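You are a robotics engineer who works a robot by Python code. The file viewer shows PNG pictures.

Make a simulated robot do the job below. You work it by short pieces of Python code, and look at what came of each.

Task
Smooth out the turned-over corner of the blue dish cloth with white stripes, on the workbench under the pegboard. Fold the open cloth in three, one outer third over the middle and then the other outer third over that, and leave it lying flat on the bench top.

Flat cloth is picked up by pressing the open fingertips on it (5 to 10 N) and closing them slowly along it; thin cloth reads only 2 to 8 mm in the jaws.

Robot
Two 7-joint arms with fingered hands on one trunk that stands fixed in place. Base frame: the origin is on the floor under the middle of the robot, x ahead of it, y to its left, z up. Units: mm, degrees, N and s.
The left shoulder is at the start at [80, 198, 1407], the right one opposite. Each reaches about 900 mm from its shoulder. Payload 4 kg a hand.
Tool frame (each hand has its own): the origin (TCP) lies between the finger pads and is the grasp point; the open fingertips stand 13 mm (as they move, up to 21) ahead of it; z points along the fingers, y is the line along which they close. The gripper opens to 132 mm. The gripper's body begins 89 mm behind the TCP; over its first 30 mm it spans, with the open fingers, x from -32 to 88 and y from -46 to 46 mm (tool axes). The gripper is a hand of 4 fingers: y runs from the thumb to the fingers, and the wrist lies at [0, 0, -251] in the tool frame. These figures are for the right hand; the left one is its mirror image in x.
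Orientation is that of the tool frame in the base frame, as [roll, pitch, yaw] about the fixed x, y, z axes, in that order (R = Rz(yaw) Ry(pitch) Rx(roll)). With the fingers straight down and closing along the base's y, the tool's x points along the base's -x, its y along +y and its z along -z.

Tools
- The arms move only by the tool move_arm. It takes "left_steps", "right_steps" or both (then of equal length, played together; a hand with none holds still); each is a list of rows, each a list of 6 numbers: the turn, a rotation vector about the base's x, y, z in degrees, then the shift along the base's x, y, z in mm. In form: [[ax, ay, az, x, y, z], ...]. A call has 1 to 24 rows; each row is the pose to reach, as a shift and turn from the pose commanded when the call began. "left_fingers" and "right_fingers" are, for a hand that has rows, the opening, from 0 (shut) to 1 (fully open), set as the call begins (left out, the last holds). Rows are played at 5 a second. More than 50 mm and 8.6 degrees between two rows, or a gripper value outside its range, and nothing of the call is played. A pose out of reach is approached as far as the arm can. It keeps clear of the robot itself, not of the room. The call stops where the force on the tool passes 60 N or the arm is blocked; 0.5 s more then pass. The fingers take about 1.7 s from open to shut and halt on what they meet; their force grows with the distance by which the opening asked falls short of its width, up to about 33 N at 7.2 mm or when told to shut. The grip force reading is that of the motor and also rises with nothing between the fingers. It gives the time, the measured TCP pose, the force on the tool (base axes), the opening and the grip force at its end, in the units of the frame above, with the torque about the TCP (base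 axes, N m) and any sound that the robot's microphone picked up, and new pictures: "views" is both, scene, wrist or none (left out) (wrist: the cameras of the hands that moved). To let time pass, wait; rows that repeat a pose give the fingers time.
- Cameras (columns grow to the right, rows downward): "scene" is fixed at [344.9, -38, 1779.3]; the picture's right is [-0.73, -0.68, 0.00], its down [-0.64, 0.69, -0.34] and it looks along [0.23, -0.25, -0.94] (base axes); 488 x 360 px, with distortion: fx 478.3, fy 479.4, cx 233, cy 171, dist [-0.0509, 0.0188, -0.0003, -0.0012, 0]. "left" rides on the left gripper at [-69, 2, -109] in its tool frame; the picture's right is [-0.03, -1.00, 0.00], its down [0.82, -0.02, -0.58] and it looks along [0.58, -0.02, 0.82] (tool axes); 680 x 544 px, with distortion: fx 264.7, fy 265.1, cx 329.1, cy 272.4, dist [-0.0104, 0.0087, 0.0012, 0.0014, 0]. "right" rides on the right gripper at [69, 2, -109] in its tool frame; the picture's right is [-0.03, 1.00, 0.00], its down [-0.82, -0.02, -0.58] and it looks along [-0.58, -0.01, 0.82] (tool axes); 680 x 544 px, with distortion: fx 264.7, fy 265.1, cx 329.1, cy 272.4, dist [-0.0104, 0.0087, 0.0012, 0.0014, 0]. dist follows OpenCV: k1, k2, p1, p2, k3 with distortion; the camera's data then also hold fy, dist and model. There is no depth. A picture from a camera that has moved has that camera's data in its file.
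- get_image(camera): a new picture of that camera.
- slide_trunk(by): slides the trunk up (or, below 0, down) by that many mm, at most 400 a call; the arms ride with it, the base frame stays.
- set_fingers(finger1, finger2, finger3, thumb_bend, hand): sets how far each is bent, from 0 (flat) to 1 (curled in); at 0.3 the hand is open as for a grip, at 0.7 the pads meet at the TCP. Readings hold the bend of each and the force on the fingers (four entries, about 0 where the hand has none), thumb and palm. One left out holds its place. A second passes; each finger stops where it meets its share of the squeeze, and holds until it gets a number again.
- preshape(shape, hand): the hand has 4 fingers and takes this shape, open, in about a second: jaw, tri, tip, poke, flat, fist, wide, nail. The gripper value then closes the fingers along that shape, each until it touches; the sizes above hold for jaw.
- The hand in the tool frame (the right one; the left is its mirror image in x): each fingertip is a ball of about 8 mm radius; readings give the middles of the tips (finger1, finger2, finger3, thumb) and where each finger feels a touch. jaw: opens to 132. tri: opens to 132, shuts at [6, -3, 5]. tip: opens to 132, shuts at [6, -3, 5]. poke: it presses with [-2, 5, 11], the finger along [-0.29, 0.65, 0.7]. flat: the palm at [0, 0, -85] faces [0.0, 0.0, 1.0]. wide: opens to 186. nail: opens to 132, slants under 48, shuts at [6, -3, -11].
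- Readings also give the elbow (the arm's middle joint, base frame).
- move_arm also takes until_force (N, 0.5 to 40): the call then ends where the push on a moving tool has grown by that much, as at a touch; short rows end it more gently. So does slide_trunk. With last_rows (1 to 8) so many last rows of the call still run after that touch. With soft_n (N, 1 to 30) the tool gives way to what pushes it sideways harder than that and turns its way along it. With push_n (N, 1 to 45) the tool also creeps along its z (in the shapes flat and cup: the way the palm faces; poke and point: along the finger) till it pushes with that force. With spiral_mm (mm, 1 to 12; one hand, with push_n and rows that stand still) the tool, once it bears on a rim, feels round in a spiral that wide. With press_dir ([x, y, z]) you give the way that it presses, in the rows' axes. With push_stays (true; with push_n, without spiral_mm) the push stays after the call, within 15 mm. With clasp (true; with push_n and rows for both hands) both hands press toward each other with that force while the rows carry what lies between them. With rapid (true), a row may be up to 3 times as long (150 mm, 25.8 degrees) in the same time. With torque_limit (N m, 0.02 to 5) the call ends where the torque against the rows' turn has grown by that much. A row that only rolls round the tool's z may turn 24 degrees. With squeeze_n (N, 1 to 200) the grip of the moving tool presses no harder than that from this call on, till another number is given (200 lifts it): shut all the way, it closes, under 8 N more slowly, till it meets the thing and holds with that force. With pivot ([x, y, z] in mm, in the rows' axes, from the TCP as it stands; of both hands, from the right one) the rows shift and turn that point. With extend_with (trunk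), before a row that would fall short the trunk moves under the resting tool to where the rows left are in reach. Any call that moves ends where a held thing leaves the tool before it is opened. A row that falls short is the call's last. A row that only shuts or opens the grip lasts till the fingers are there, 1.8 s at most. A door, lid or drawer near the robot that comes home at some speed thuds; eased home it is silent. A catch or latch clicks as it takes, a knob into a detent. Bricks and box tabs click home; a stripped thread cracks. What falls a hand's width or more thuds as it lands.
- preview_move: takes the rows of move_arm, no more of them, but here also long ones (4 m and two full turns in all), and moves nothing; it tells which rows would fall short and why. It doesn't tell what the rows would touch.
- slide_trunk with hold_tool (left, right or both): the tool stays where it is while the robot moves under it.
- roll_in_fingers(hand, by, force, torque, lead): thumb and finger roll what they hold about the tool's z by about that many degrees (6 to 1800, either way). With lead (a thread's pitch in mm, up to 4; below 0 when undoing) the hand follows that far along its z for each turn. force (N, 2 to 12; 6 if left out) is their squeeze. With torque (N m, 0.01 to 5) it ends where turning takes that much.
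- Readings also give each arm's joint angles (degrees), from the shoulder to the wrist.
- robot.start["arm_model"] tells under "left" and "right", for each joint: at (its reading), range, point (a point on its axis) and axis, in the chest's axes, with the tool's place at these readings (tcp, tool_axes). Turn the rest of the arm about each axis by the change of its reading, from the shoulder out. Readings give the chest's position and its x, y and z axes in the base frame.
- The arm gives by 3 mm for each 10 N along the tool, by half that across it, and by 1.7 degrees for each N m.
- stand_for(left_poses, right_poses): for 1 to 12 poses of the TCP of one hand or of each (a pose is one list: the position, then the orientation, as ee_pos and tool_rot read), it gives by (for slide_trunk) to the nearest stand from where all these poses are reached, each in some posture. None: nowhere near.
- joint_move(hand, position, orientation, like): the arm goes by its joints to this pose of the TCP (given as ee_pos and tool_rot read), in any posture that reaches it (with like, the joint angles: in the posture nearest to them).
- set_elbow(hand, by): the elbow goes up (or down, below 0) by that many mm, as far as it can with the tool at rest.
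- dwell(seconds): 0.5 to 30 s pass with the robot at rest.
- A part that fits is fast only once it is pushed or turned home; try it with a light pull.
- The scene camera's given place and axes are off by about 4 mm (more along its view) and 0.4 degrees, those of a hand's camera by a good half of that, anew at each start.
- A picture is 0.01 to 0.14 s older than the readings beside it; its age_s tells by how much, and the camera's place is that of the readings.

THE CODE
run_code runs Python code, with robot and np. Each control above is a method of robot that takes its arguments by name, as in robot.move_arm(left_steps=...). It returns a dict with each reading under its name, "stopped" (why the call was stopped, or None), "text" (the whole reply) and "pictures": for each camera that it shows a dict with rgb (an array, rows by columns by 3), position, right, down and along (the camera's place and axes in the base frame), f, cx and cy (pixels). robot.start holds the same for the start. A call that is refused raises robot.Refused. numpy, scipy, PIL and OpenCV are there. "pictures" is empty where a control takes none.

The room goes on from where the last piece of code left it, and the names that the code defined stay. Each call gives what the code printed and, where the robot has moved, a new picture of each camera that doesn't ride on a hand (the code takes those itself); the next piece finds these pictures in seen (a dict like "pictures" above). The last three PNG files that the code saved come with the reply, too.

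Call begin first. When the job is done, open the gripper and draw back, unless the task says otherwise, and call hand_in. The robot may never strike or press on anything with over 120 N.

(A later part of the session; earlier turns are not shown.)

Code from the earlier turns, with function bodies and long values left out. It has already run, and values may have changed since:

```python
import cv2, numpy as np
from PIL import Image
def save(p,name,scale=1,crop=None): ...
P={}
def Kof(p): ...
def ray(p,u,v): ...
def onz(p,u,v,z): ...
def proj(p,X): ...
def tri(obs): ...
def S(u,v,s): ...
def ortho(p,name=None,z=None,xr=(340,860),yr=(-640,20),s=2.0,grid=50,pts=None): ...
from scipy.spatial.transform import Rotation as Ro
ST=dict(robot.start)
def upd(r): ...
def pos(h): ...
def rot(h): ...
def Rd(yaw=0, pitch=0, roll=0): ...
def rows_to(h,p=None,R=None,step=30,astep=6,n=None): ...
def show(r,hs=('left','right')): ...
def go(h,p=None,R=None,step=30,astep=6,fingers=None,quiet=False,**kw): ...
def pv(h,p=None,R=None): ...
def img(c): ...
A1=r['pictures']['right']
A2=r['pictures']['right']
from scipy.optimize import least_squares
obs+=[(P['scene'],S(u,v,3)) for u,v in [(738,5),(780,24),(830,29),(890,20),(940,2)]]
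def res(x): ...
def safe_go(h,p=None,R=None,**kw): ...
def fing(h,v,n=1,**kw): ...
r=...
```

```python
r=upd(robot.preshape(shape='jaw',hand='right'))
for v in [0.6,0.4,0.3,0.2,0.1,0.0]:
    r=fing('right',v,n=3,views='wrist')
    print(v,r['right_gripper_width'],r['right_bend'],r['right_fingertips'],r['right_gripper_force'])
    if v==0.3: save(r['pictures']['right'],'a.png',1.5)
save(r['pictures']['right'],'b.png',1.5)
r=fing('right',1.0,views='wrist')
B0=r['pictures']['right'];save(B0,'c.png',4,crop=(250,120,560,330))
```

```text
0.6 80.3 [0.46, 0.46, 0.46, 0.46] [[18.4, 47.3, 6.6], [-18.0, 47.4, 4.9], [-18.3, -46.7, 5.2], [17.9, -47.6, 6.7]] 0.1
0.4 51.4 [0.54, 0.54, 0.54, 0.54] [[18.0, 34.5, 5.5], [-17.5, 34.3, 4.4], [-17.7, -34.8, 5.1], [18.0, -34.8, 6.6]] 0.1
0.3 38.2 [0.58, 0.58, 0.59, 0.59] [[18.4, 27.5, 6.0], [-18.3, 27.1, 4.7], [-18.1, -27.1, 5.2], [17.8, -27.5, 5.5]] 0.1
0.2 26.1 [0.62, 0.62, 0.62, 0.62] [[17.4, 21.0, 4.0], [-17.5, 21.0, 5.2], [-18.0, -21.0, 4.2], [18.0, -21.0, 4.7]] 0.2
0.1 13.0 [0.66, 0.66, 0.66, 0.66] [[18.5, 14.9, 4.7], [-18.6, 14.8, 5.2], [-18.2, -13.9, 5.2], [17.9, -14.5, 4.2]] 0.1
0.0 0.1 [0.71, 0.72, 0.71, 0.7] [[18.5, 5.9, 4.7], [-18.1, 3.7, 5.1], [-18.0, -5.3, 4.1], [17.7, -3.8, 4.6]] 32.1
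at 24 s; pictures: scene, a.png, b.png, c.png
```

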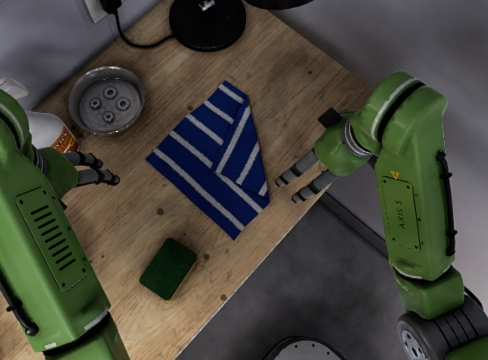

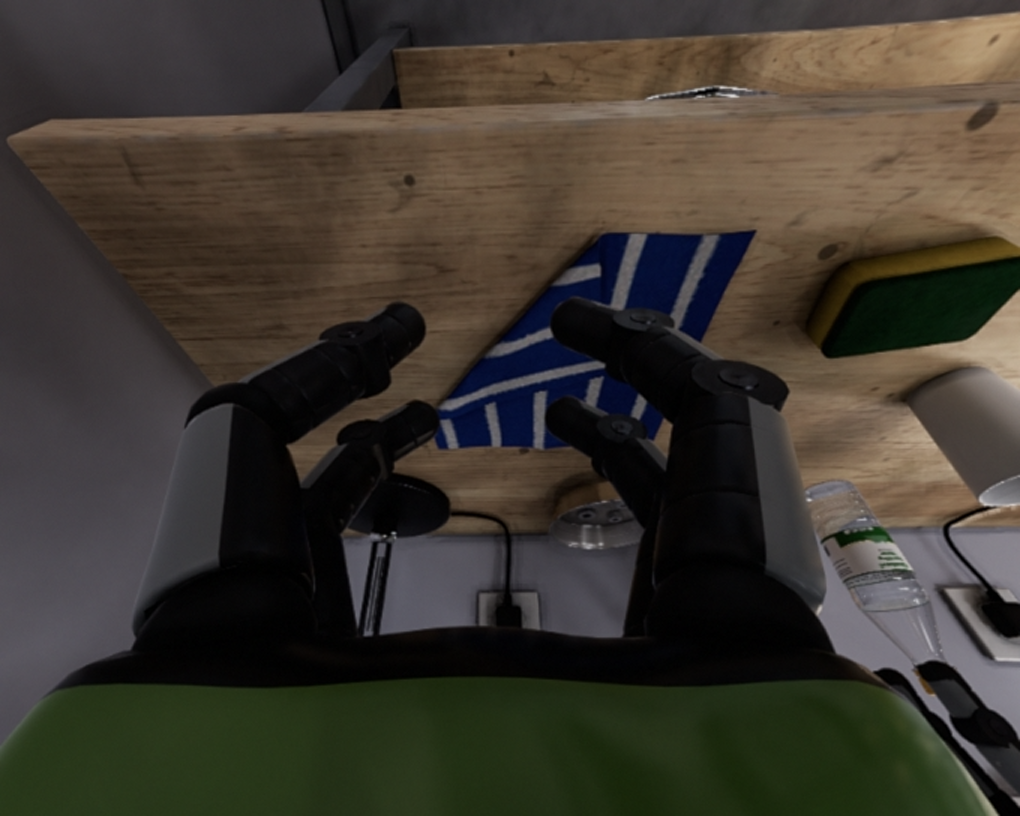

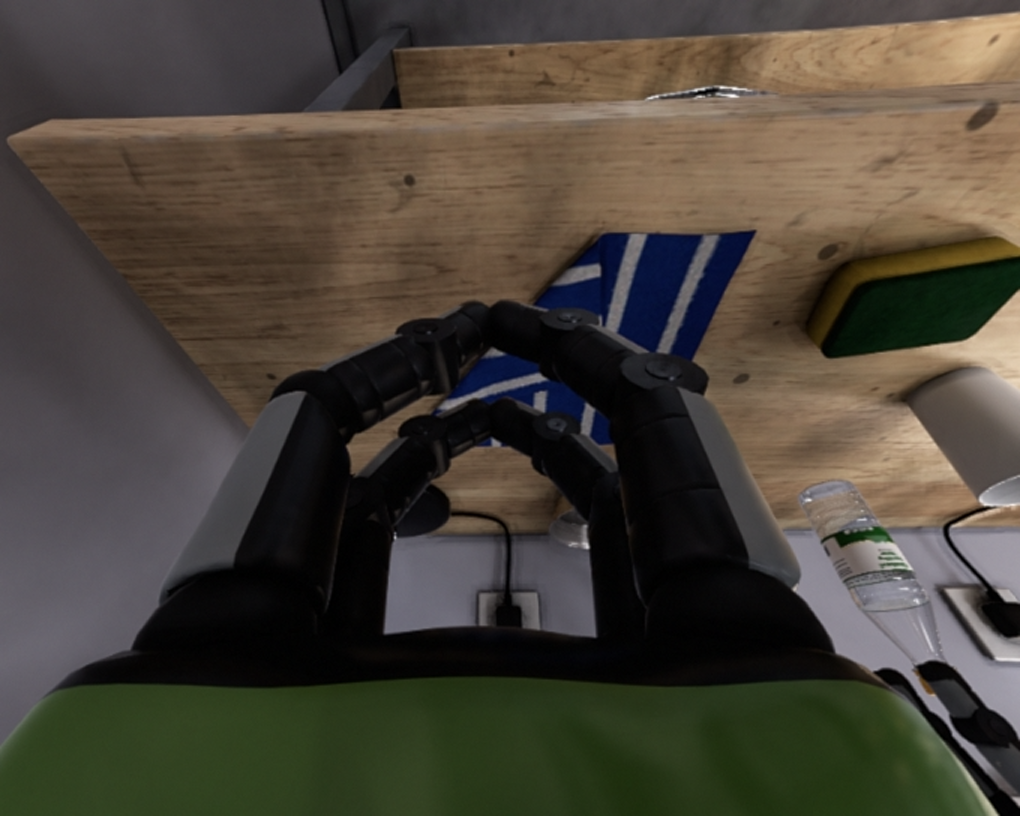

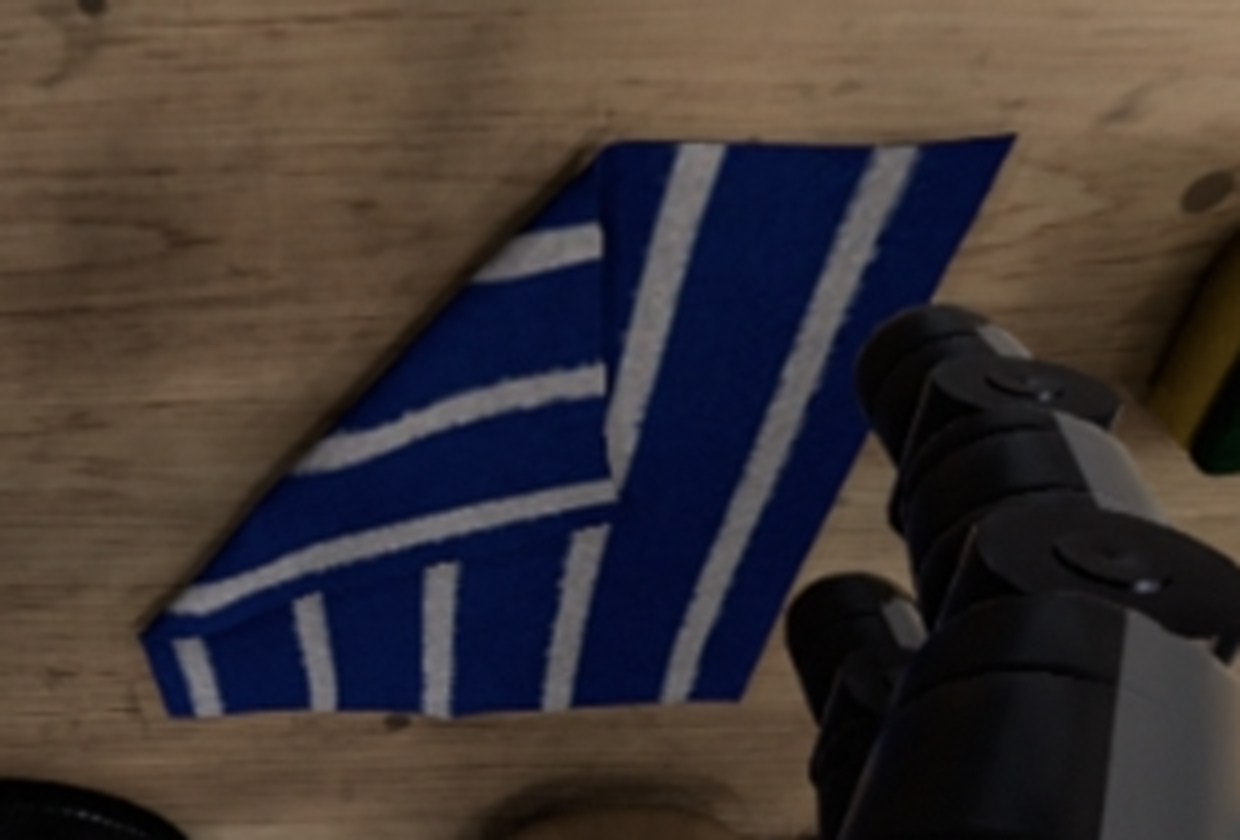

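```python
def RL(yaw,lean):
    # yaw about base z; lean>0: wrist goes toward the tool's +x side (about the closing axis)
    return Rd(yaw)*Ro.from_euler('y',-lean,degrees=True)
def tcp_for(pp,R,side=18): return np.array(pp,float)-R.apply([side,0,5])
def pinchpt(h,side=18): return pos(h)+rot(h).apply([side,0,5])
def wrist(h): return pos(h)+rot(h).apply([0,0,-251])
def tips(h): return pos(h)+rot(h).apply(np.array(ST[h+'_fingertips']))
R=RL(54,20);print(R.apply([0,0,-251]),R.apply([18,0,5]),R.apply([-18,0,5]))
r=safe_go('right',tcp_for([465,-370,935],R),R,fingers=0.25)
print(tips('right').round(1),wrist('right'))
```

```text
[-50.45963345 -69.4517272  235.86284782] [ -8.93690237 -12.30059085 -10.85482568] [10.94724634 15.06759194  1.45789948]
t 26.6 stopped None
  right [476.6, -359.8, 944.8] [-179.7, 20.0, -125.8] F [-0.7, 0.6, -0.1] w 32.1 gf 0.1 ff [0.0, 0.0, 0.1, 0.0, 0.1, 0.0] elbow [170.2, -260.0, 1121.3] q [33.9, -0.7, 29.2, 79.9, 150.5, 135.0, -42.1]
[[ 449.6 -358.5  934.6]
 [ 468.9 -331.3  946. ]
 [ 506.  -358.2  946.9]
 [ 487.5 -386.9  933.8]] [ 425.31787219 -428.65771951 1180.65961467]
at 27 s; pictures: scene
```

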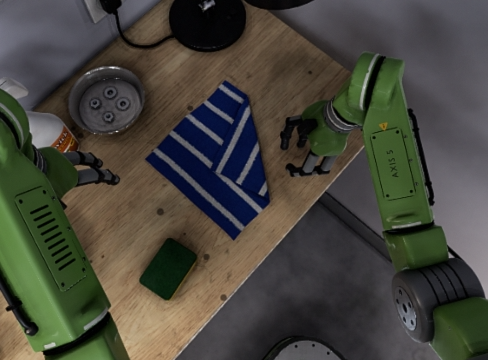

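```python
def down(h,d,step=2.,f=3,**kw):
    n=min(24,int(np.ceil(d/step)))
    return upd(robot.move_arm(**{h+'_steps':[[0,0,0,0,0,-d*(i+1)/n] for i in range(n)]},until_force=f,**kw))
r=down('right',40,2,3,views='wrist');print(r['text']);print(tips('right').round(1),pinchpt('right'))
C0=r['pictures']['right'];save(C0,'a.png',1.5)
```

```text
t: 29.9
left_ee_pos: [636.4, -9.9, 1128.2]
left_tool_rot: [179.9, -0.2, -180.0]
left_ft_force: [-0.2, 0.0, 0.2]
left_moment: [-0.02, -0.02, 0.02]
left_gripper_width: 131.8
left_gripper_force: 0.1
left_shape: jaw
left_bend: [0.3, 0.3, 0.3, 0.3]
left_finger forces: [0.0, 0.0, 0.0, 0.0, 0.0, 0.0]
left_fingertips: [[-17.8, 73.8, 4.4], [18.0, 73.8, 5.0], [17.6, -73.3, 5.3], [-17.4, -74.9, 4.3]]
left_joint angles: [-20.4, 47.0, 28.2, 37.4, 120.0, 147.8, -129.6]
left_elbow: [354.1, 93.1, 1295.1]
right_ee_pos: [475.4, -359.1, 921.4]
right_tool_rot: [-179.7, 19.9, -126.0]
right_ft_force: [0.0, 0.2, 0.5]
right_moment: [0.02, 0.05, 0.01]
right_gripper_width: 33.0
right_gripper_force: 0.1
right_shape: jaw
right_bend: [0.6, 0.6, 0.6, 0.6]
right_finger forces: [1.0, 0.1, 0.0, 0.1, 0.0, 0.1]
right_fingertips: [[17.3, 25.0, 4.8], [-18.4, 24.2, 4.0], [-18.0, -24.1, 4.4], [17.7, -25.4, 5.0]]
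right_touch: [[22.9, 23.9, 13.6], -, -, -]
right_joint angles: [33.9, 0.1, 25.9, 78.9, 154.1, 129.0, -39.3]
right_elbow: [167.3, -256.0, 1117.5]
right joints allow a turn about the tool's z of: [210.0, -130.0]
trunk travel left (down, up): [-828.0, 12.0]
chest position: [3.7, -1.1, 1419.4]
chest axes: [[1.0, 0.0, -0.0028], [0.0, 1.0, 0.0013], [0.0028, -0.0013, 1.0]]
stopped in row 14 (right hand): the force on the tool changed by as much as was asked; the commanded pose now lies on the row's line, as far along as the tool got
[[ 446.6 -356.2  910.9]
 [ 466.8 -329.8  923.8]
 [ 505.7 -358.4  923.5]
 [ 487.2 -386.2  910.8]] [ 466.47314171 -371.43130612  910.57179191]
at 30 s; pictures: scene, a.png
```

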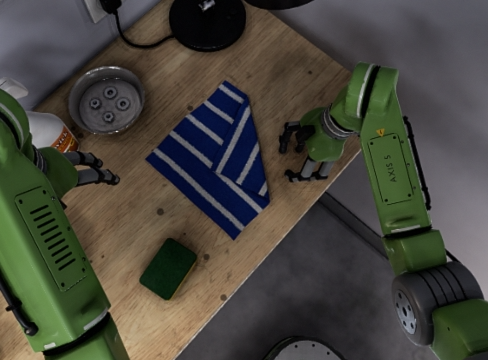

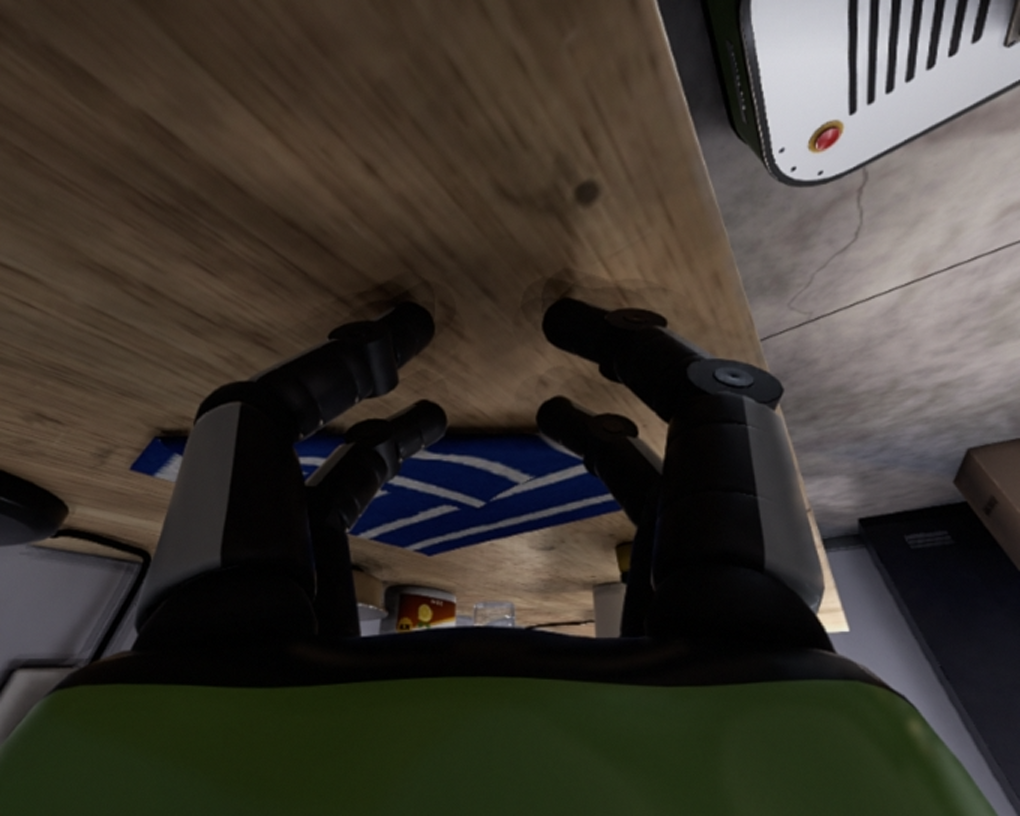

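```python
ZT=901.
sc=img('scene');im=cv2.resize(sc['rgb'],None,fx=3,fy=3,interpolation=cv2.INTER_CUBIC)
w=wrist('right')
for rad in (0,50):
    for a in np.linspace(0,2*np.pi,24):
        q=proj(sc,w+rad*(np.cos(a)*sc['right']+np.sin(a)*sc['down']))[0]*3+1;cv2.circle(im,(int(q[0]),int(q[1])),3,(255,0,0),-1)
for q in tips('right'):
    q=proj(sc,q)[0]*3+1;cv2.circle(im,(int(q[0]),int(q[1])),3,(255,255,0),-1)
Image.fromarray(im[:800,600:]).save('a.png')
R=RL(54,20)
go('right',tcp_for([466,-371,950],R),R)
r=safe_go('right',tcp_for([560,-272,950],R),R,fingers=0.6,views='wrist')
C1=r['pictures']['right'];save(C1,'b.png',1.5)
ortho(C1,'c.png',z=905,xr=(480,680),yr=(-380,-160),s=5,grid=20)
```

```text
t 30.7 stopped None
  right [474.7, -358.3, 960.8] [179.8, 20.0, -126.2] F [0.2, 0.1, 0.5] w 32.7 gf 0.1 ff [0.1, 0.0, 0.1, 0.1, 0.0, 0.1] elbow [173.1, -262.7, 1124.4] q [33.9, -1.0, 31.6, 80.0, 147.8, 139.3, -44.0]
t 32.9 stopped None
  right [568.3, -259.0, 960.8] [179.9, 19.8, -125.6] F [0.0, 0.5, 0.0] w 78.3 gf 0.0 ff [0.1, 0.0, 0.1, 0.0, 0.0, 0.0] elbow [225.3, -241.6, 1133.5] q [16.7, 10.1, 24.3, 74.6, 154.1, 126.8, -21.1]
at 33 s; pictures: scene, a.png, b.png, c.png
```

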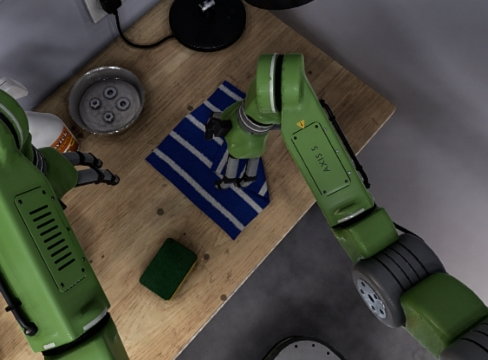

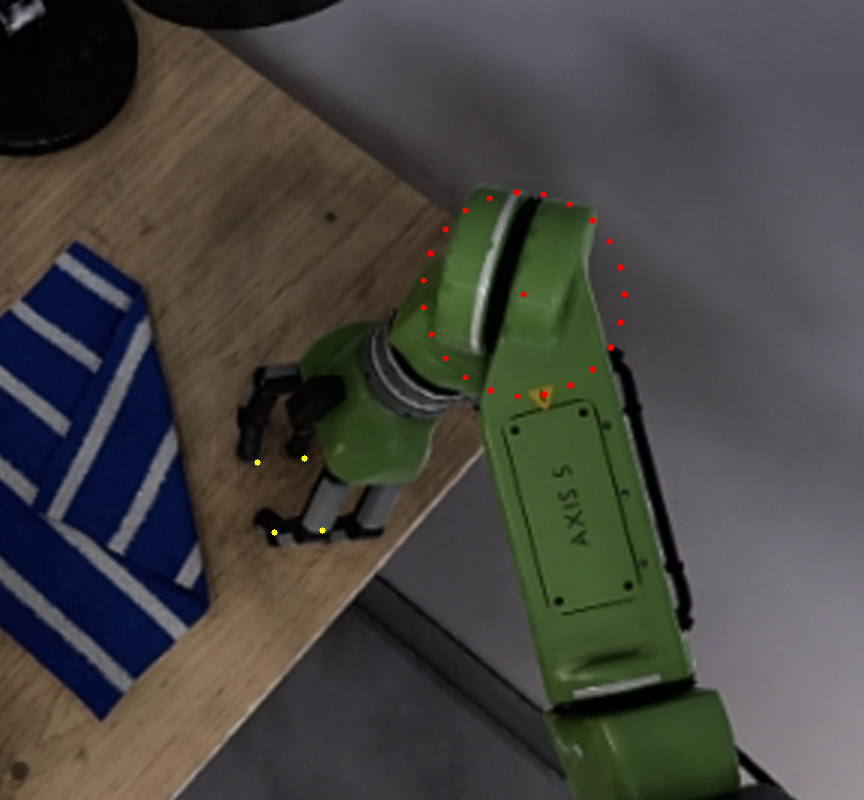

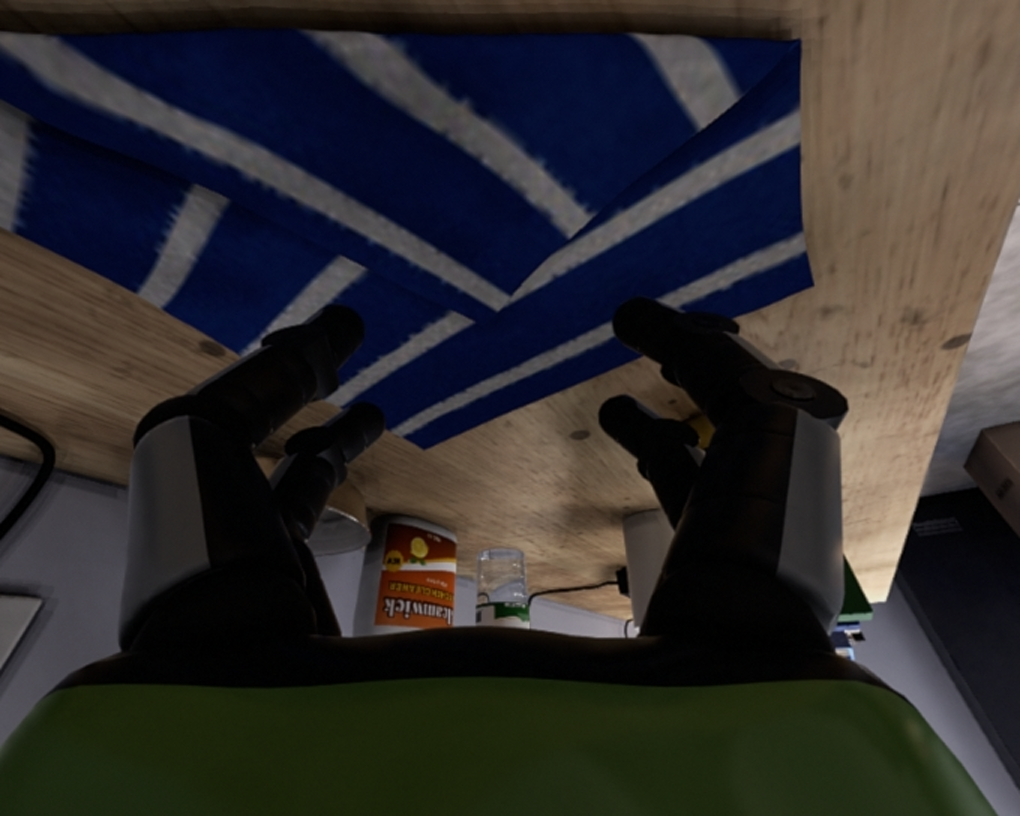

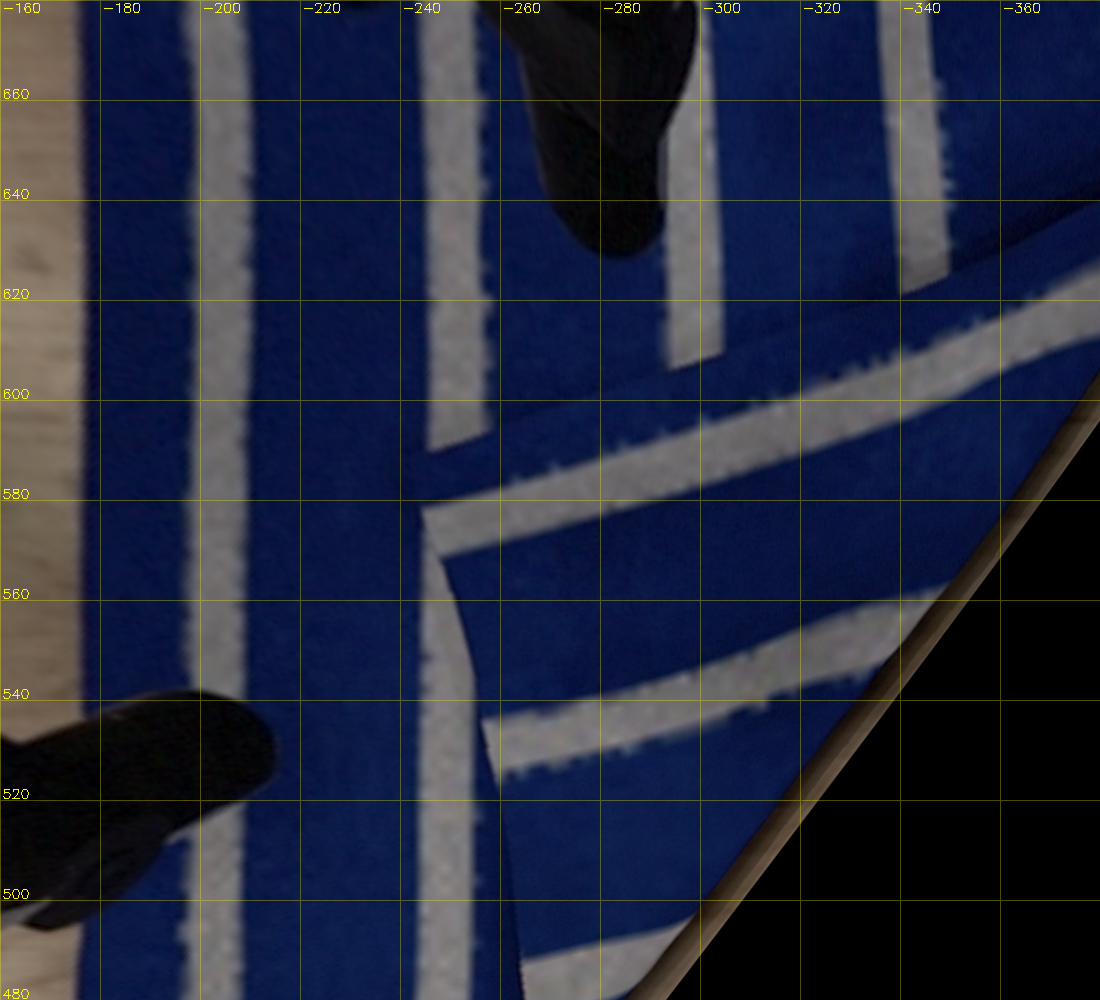

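```python
R=RL(60,20)
r=go('right',tcp_for([574.5,-268,925],R),R,fingers=0.2)
r=fing('right',0.2,n=3)
r=go('right',tcp_for([574.5,-268,922],R),R)
print(tips('right').round(1))
r=down('right',14,1,2.5,views='wrist');show(r,['right']);print(tips('right').round(1),pinchpt('right'))
save(r['pictures']['right'],'a.png',3,crop=(160,100,500,360))
```

```text
t 33.7 stopped None
  right [584.3, -255.5, 936.5] [-179.7, 20.1, -119.8] F [0.2, 0.8, -0.7] w 39.0 gf 7.7 ff [0.1, 0.0, 0.1, 0.0, 0.1, 0.1] elbow [240.0, -247.4, 1137.4] q [16.1, 14.7, 20.1, 68.7, 158.4, 120.6, -23.9]
t 35.4 stopped None
  right [581.0, -255.3, 933.2] [-180.0, 19.7, -120.0] F [-1.0, 0.1, 0.3] w 26.0 gf 0.1 ff [0.0, 0.0, 0.0, 0.1, 0.0, 0.0] elbow [240.0, -247.4, 1137.4] q [15.9, 14.8, 19.8, 68.3, 158.2, 120.3, -23.6]
[[ 555.  -258.   921.5]
 [ 571.7 -228.5  934.5]
 [ 608.6 -249.6  934.5]
 [ 592.  -279.   922.7]]
t 38.9 stopped stopped in row 14 (right hand): the force on the tool changed by as much as was asked; the commanded pose now lies on the row's line, as far along as the tool got
  right [581.0, -256.3, 922.0] [-180.0, 19.7, -120.0] F [0.1, -0.5, 0.9] w 26.5 gf 0.1 ff [0.0, 0.0, 0.0, 0.0, 0.0, 0.0] elbow [241.7, -244.5, 1137.5] q [16.0, 15.2, 18.6, 67.4, 159.5, 117.7, -22.8]
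[[ 555.  -259.   910.3]
 [ 571.7 -229.5  923.3]
 [ 608.6 -250.6  923.3]
 [ 592.  -280.   911.5]] [ 573.36950324 -269.51640807  911.22493262]
at 39 s; pictures: scene, a.png
```

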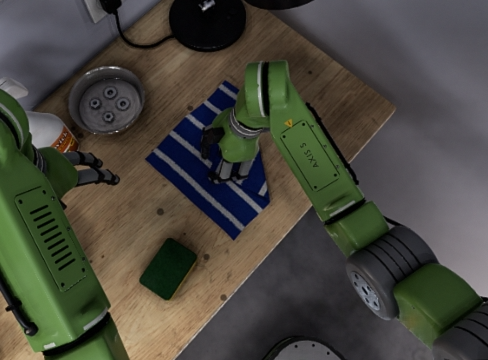

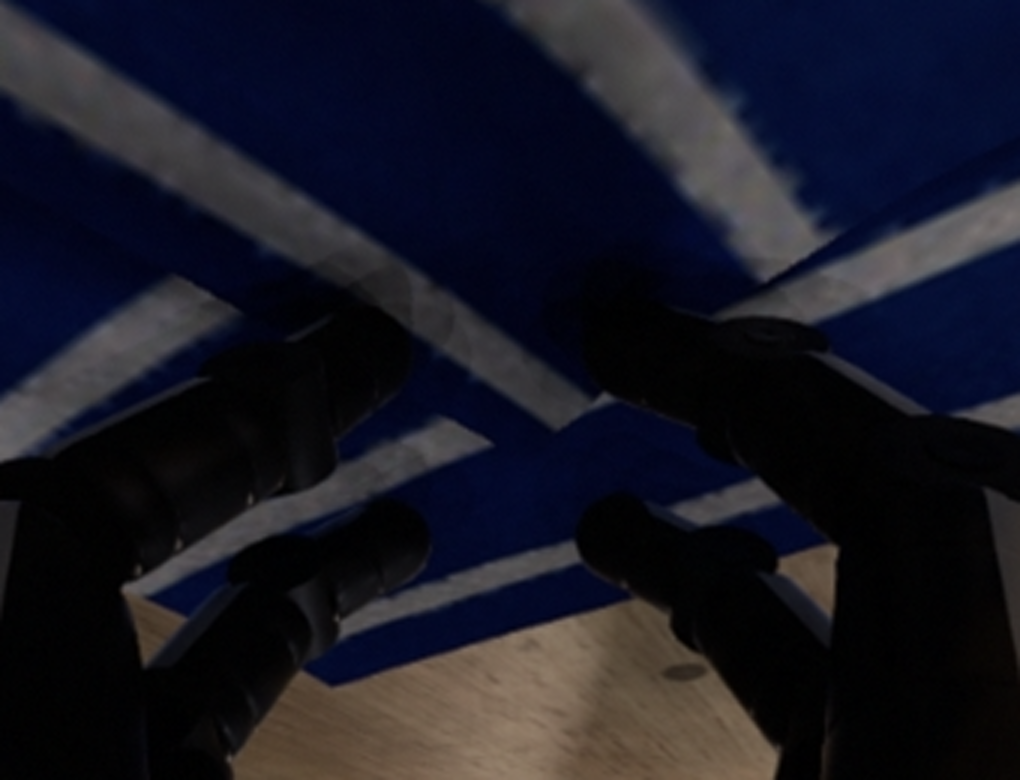

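```python
def bright(p,name,scale=3,crop=(160,100,500,360),g=0.6):
    im=p['rgb'][crop[1]:crop[3],crop[0]:crop[2]] if crop else p['rgb']
    im=cv2.resize(im,None,fx=scale,fy=scale,interpolation=cv2.INTER_CUBIC)
    Image.fromarray((255*(im/255.)**g).astype(np.uint8)).save(name)
r=upd(robot.move_arm(right_steps=[[0]*6]*5,push_n=4.5,press_dir=[0,0,-1]));show(r,['right']);print(pinchpt('right'))
r=upd(robot.move_arm(right_steps=[[0]*6]*10,push_n=4.5,press_dir=[0,0,-1],right_fingers=0,squeeze_n=7,views='wrist'));show(r,['right']);print(pinchpt('right'),r['right_fingertips'])
bright(r['pictures']['right'],'a.png')
```

```text
t 40.4 stopped None
  right [581.1, -256.3, 922.0] [-179.9, 19.6, -119.9] F [-0.4, -0.5, 4.7] w 25.3 gf 0.0 ff [0.0, 0.0, 0.0, 0.0, 0.0, 0.1] elbow [241.0, -244.0, 1136.9] q [15.9, 15.2, 18.5, 67.3, 159.6, 117.5, -22.7]
[ 573.49078267 -269.55034074  911.25159165]
t 42.6 stopped None
  right [582.3, -256.6, 922.7] [-179.9, 19.6, -119.9] F [-0.4, -0.5, 3.9] w 0.0 gf 6.7 ff [0.0, 0.0, 0.0, 0.0, 0.0, 0.1] elbow [242.0, -242.8, 1137.4] q [15.9, 15.3, 18.5, 67.3, 159.5, 117.6, -22.8]
[ 574.69078267 -269.85034074  911.95159165] [[17.6, 9.7, 5.9], [-17.6, 6.3, 5.9], [-18.0, -5.0, 6.4], [18.5, -4.7, 5.8]]
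at 43 s; pictures: scene, a.png
```

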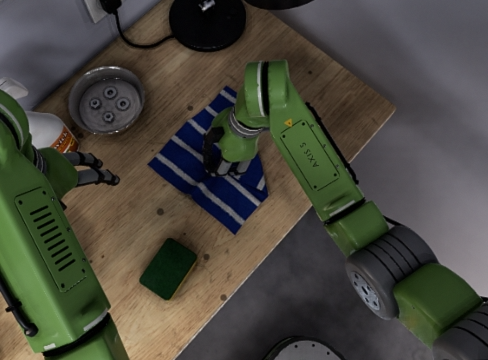

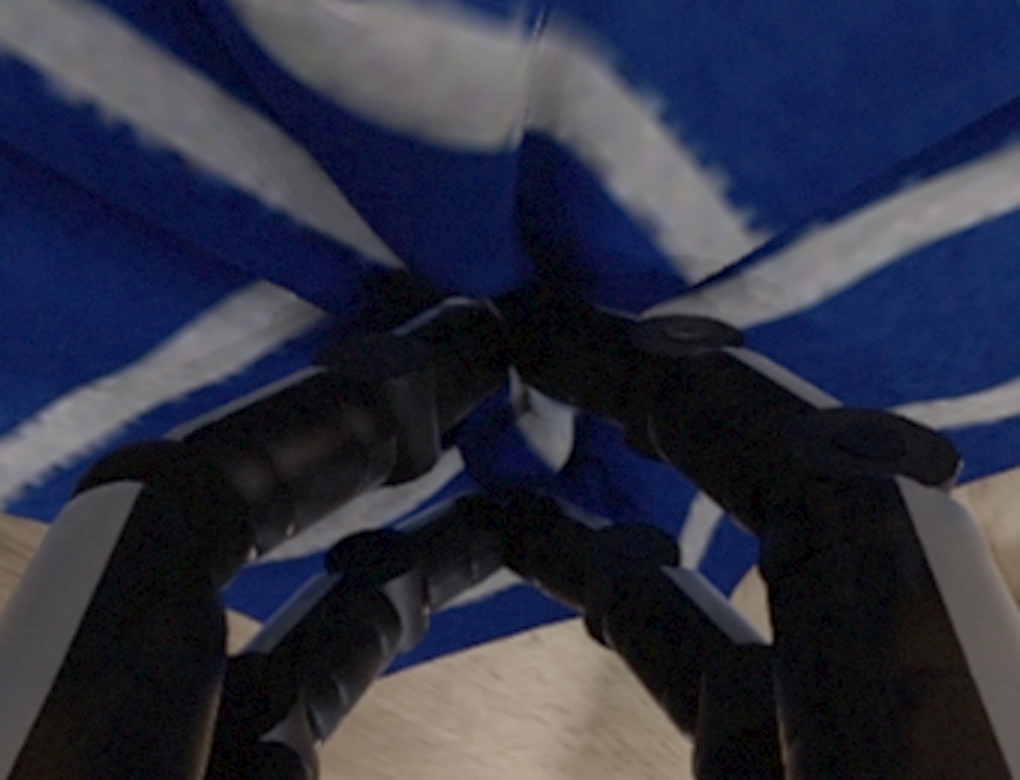

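```python
r=go('right',pos('right')+[0,0,20],None,step=4,views='both')
bright(r['pictures']['right'],'a.png',1.6,crop=None)
bright(r['pictures']['scene'],'b.png',6,crop=(130,70,300,250))
L=img('left');bright(L,'c.png',4,crop=(400,60,680,320))
```

```text
t 44.1 stopped None
  right [581.8, -255.7, 940.8] [180.0, 19.8, -120.0] F [0.1, -0.1, -0.1] w 0.0 gf 6.7 ff [0.1, 0.0, 0.0, 0.1, 0.0, 0.0] elbow [240.9, -246.3, 1141.4] q [15.9, 14.5, 20.8, 68.8, 157.3, 121.8, -24.2]
at 44 s; pictures: scene, a.png, b.png, c.png
```

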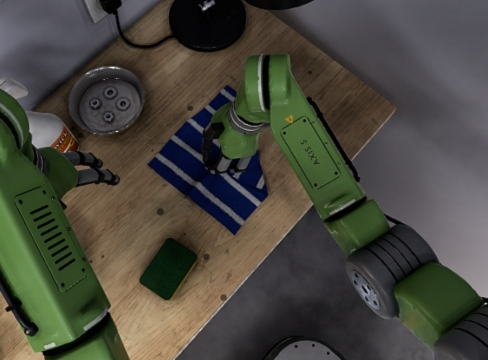

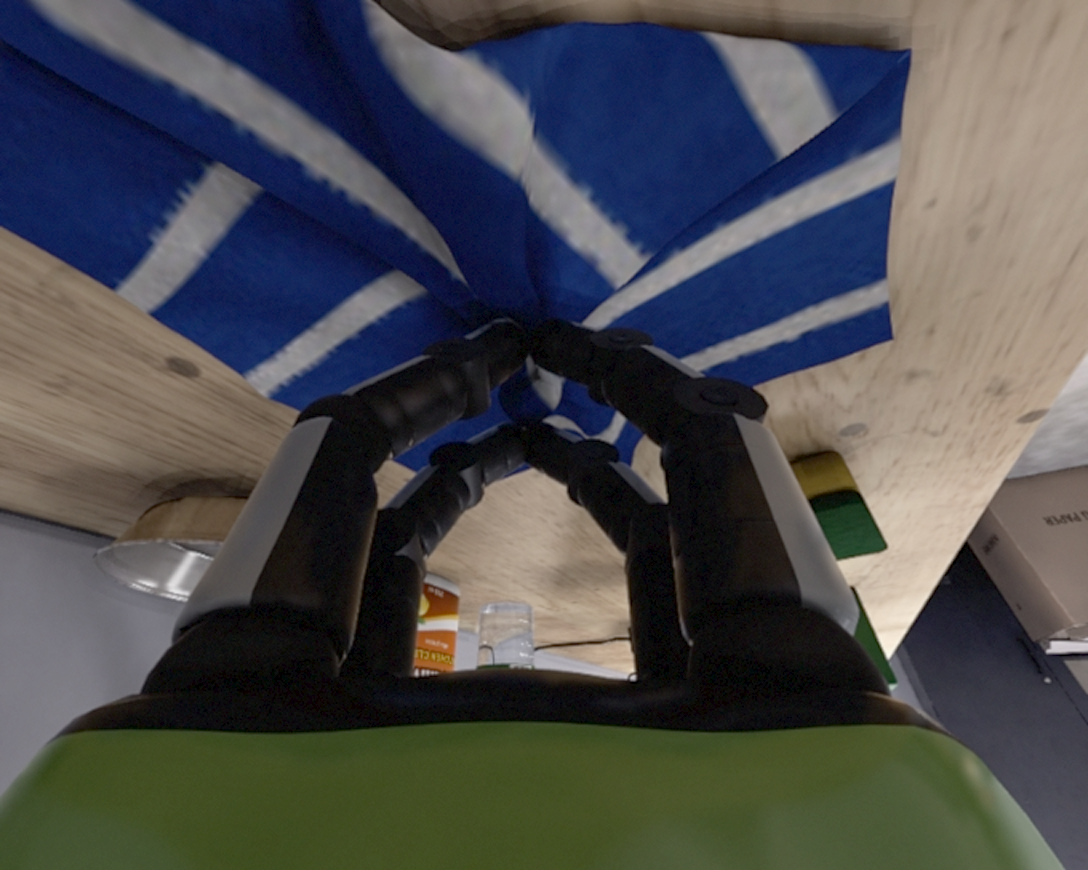

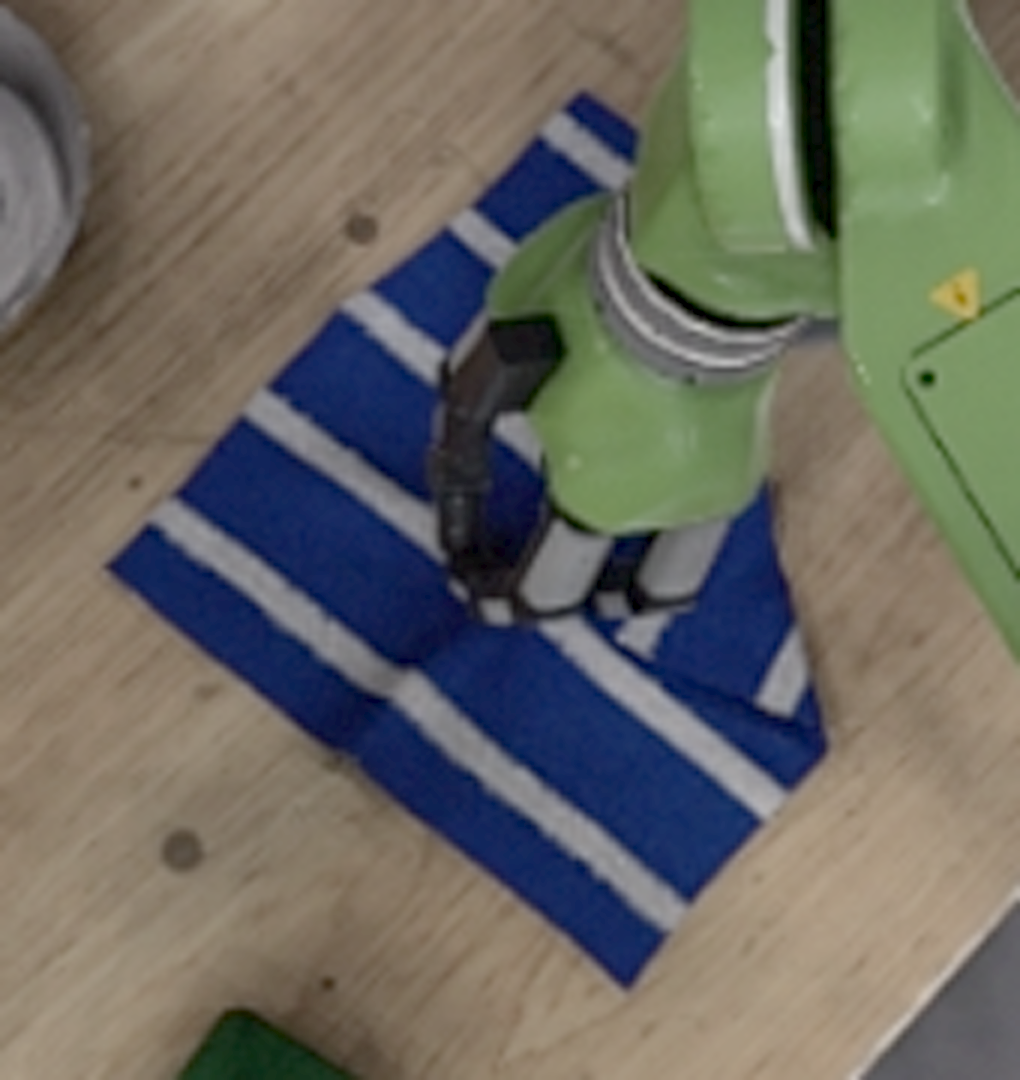

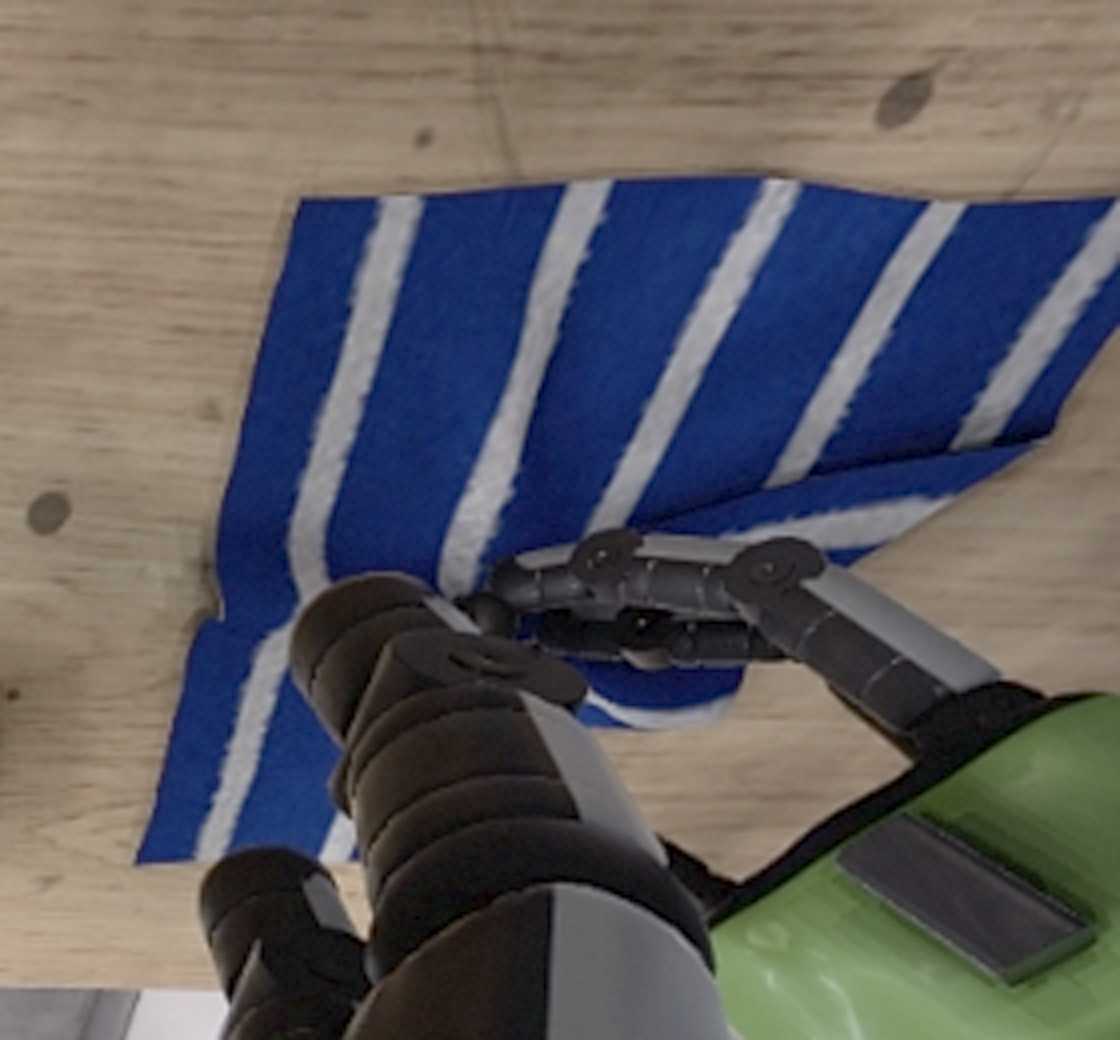

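```python
r=go('right',pos('right')+[-3,-4,15],None,step=4,views='both')
bright(r['pictures']['right'],'a.png',1.6,crop=None)
L=img('left');bright(L,'c.png',4,crop=(400,60,680,320))
```

```text
t 45.3 stopped None
  right [578.9, -259.3, 955.4] [180.0, 19.8, -120.0] F [0.2, 0.0, 0.9] w 0.0 gf 7.1 ff [0.0, 0.0, 0.0, 0.0, 0.0, 0.0] elbow [242.7, -247.4, 1141.7] q [16.5, 13.8, 22.8, 69.8, 155.2, 125.7, -26.2]
at 45 s; pictures: scene, a.png, c.png
```

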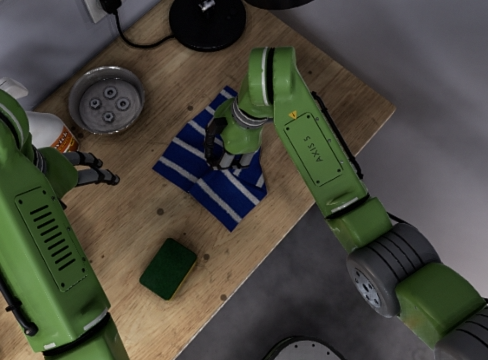

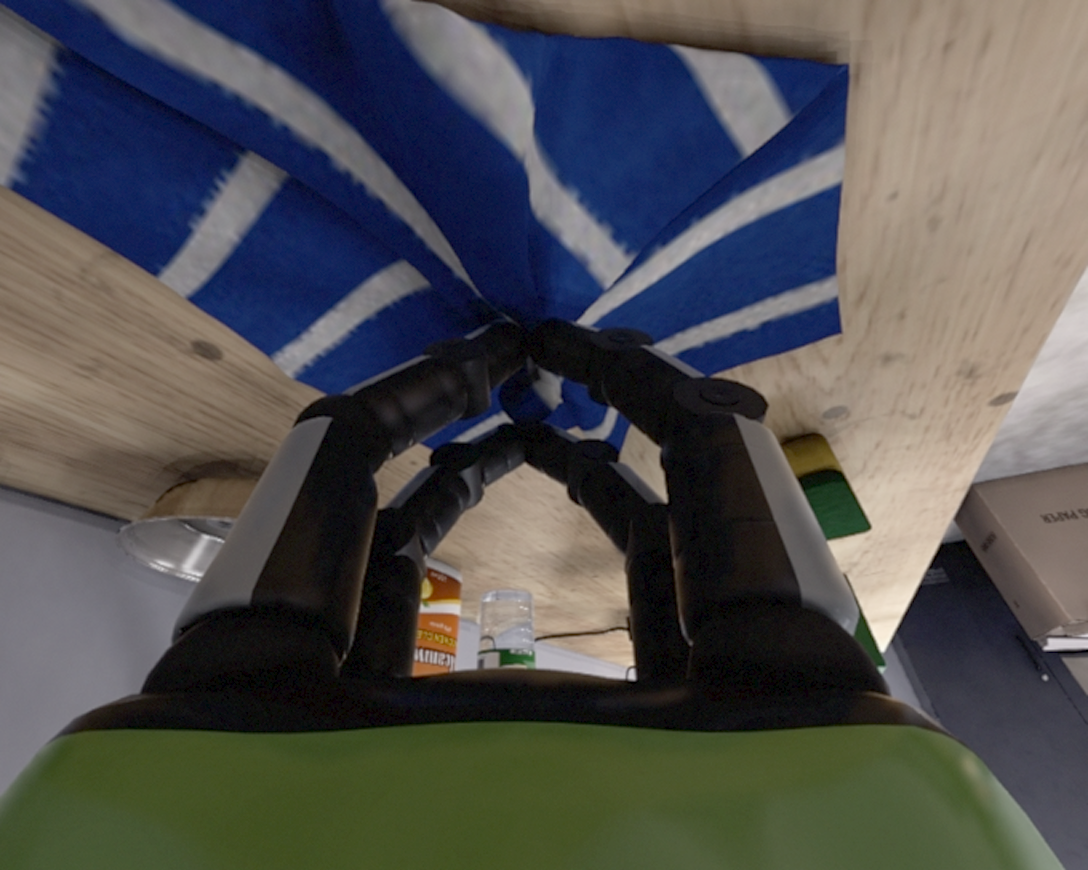

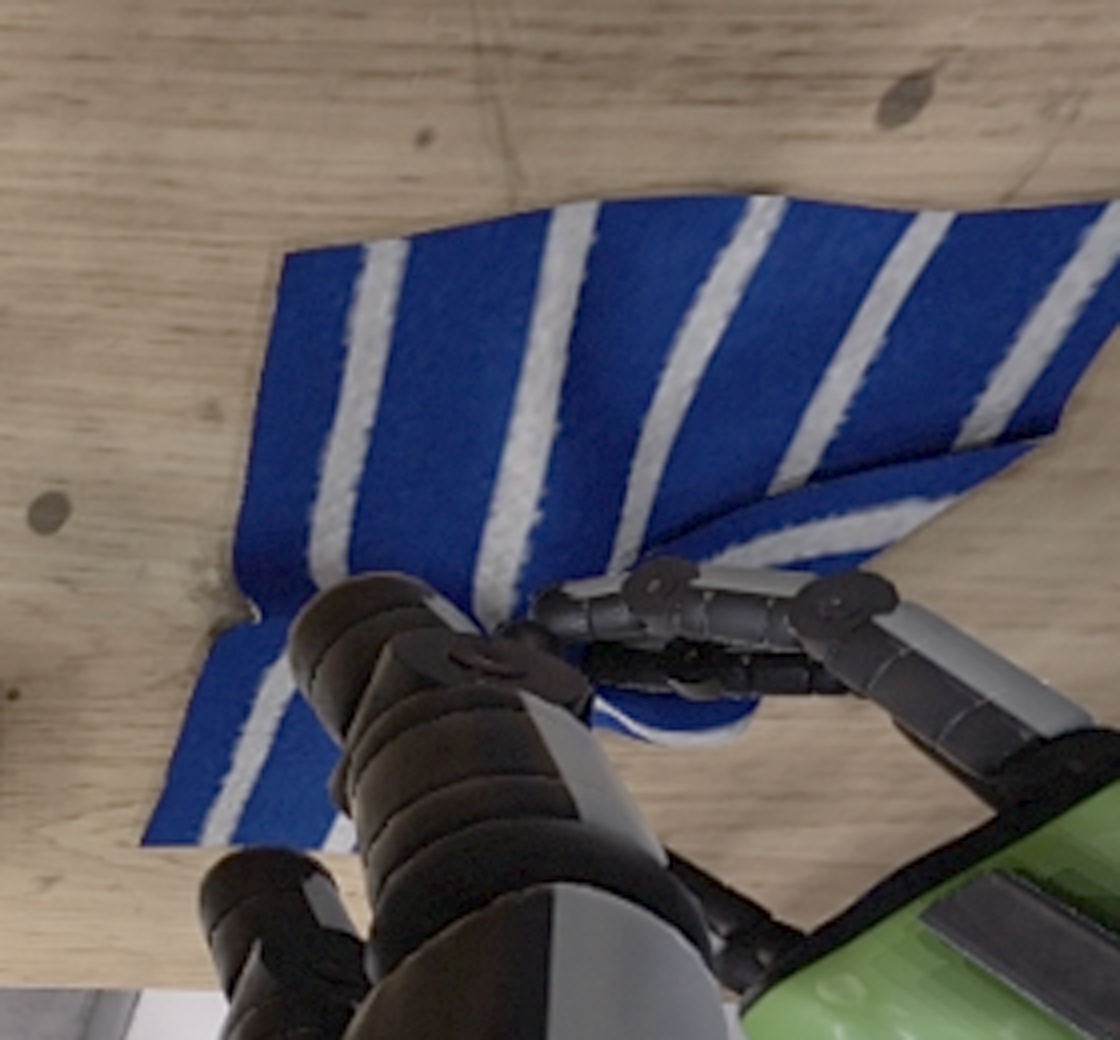

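```python
R=RL(60,20)
r=go('right',tcp_for([574.5,-268,914],R),R,step=4)
r=down('right',6,1,2.5);show(r,['right']);print(pinchpt('right'))
r=upd(robot.move_arm(right_steps=[[0]*6]*6,push_n=3,press_dir=[0,0,-1],right_fingers=0.22,views='wrist'));show(r,['right']);print(pinchpt('right'))
bright(r['pictures']['right'],'a.png',1.6,crop=None)
r=go('right',pos('right')+[0,0,35],None,step=6,views='wrist')
bright(r['pictures']['right'],'b.png',1.6,crop=None)
L=img('left');bright(L,'c.png',4,crop=(400,60,680,320))
```

```text
t 47.3 stopped None
  right [581.3, -254.5, 925.5] [179.9, 20.2, -120.1] F [-0.1, -0.1, 0.3] w 0.0 gf 7.3 ff [0.1, 0.0, 0.0, 0.0, 0.1, 0.1] elbow [241.9, -245.9, 1137.2] q [16.1, 14.9, 19.0, 67.7, 159.8, 118.2, -23.0]
t 48.7 stopped stopped in row 4 (right hand): the force on the tool changed by as much as was asked; the commanded pose now lies on the row's line, as far along as the tool got
  right [583.3, -254.5, 922.9] [-180.0, 20.1, -120.1] F [0.1, 0.0, 1.5] w 0.0 gf 6.6 ff [0.1, 0.0, 0.1, 0.1, 0.0, 0.0] elbow [238.6, -242.5, 1138.4] q [16.1, 15.3, 18.6, 67.2, 160.1, 117.6, -22.8]
[ 575.68435982 -267.63766871  912.01865424]
t 50.6 stopped None
  right [582.0, -254.6, 921.6] [-180.0, 20.1, -120.1] F [0.7, -0.6, 2.8] w 29.2 gf 0.0 ff [0.0, 0.0, 0.0, 0.0, 0.1, 0.0] elbow [241.0, -243.4, 1136.0] q [16.0, 15.3, 18.5, 67.1, 160.2, 117.3, -22.7]
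[ 574.38435982 -267.73766871  910.71865424]
t 52.2 stopped None
  right [581.1, -255.6, 956.7] [-180.0, 20.2, -120.1] F [0.4, -0.6, -0.1] w 30.6 gf 0.0 ff [0.1, 0.0, 0.0, 0.0, 0.1, 0.0] elbow [244.7, -243.6, 1144.0] q [16.2, 14.0, 22.6, 69.6, 156.1, 125.0, -25.4]
at 52 s; pictures: scene, a.png, b.png, c.png
```

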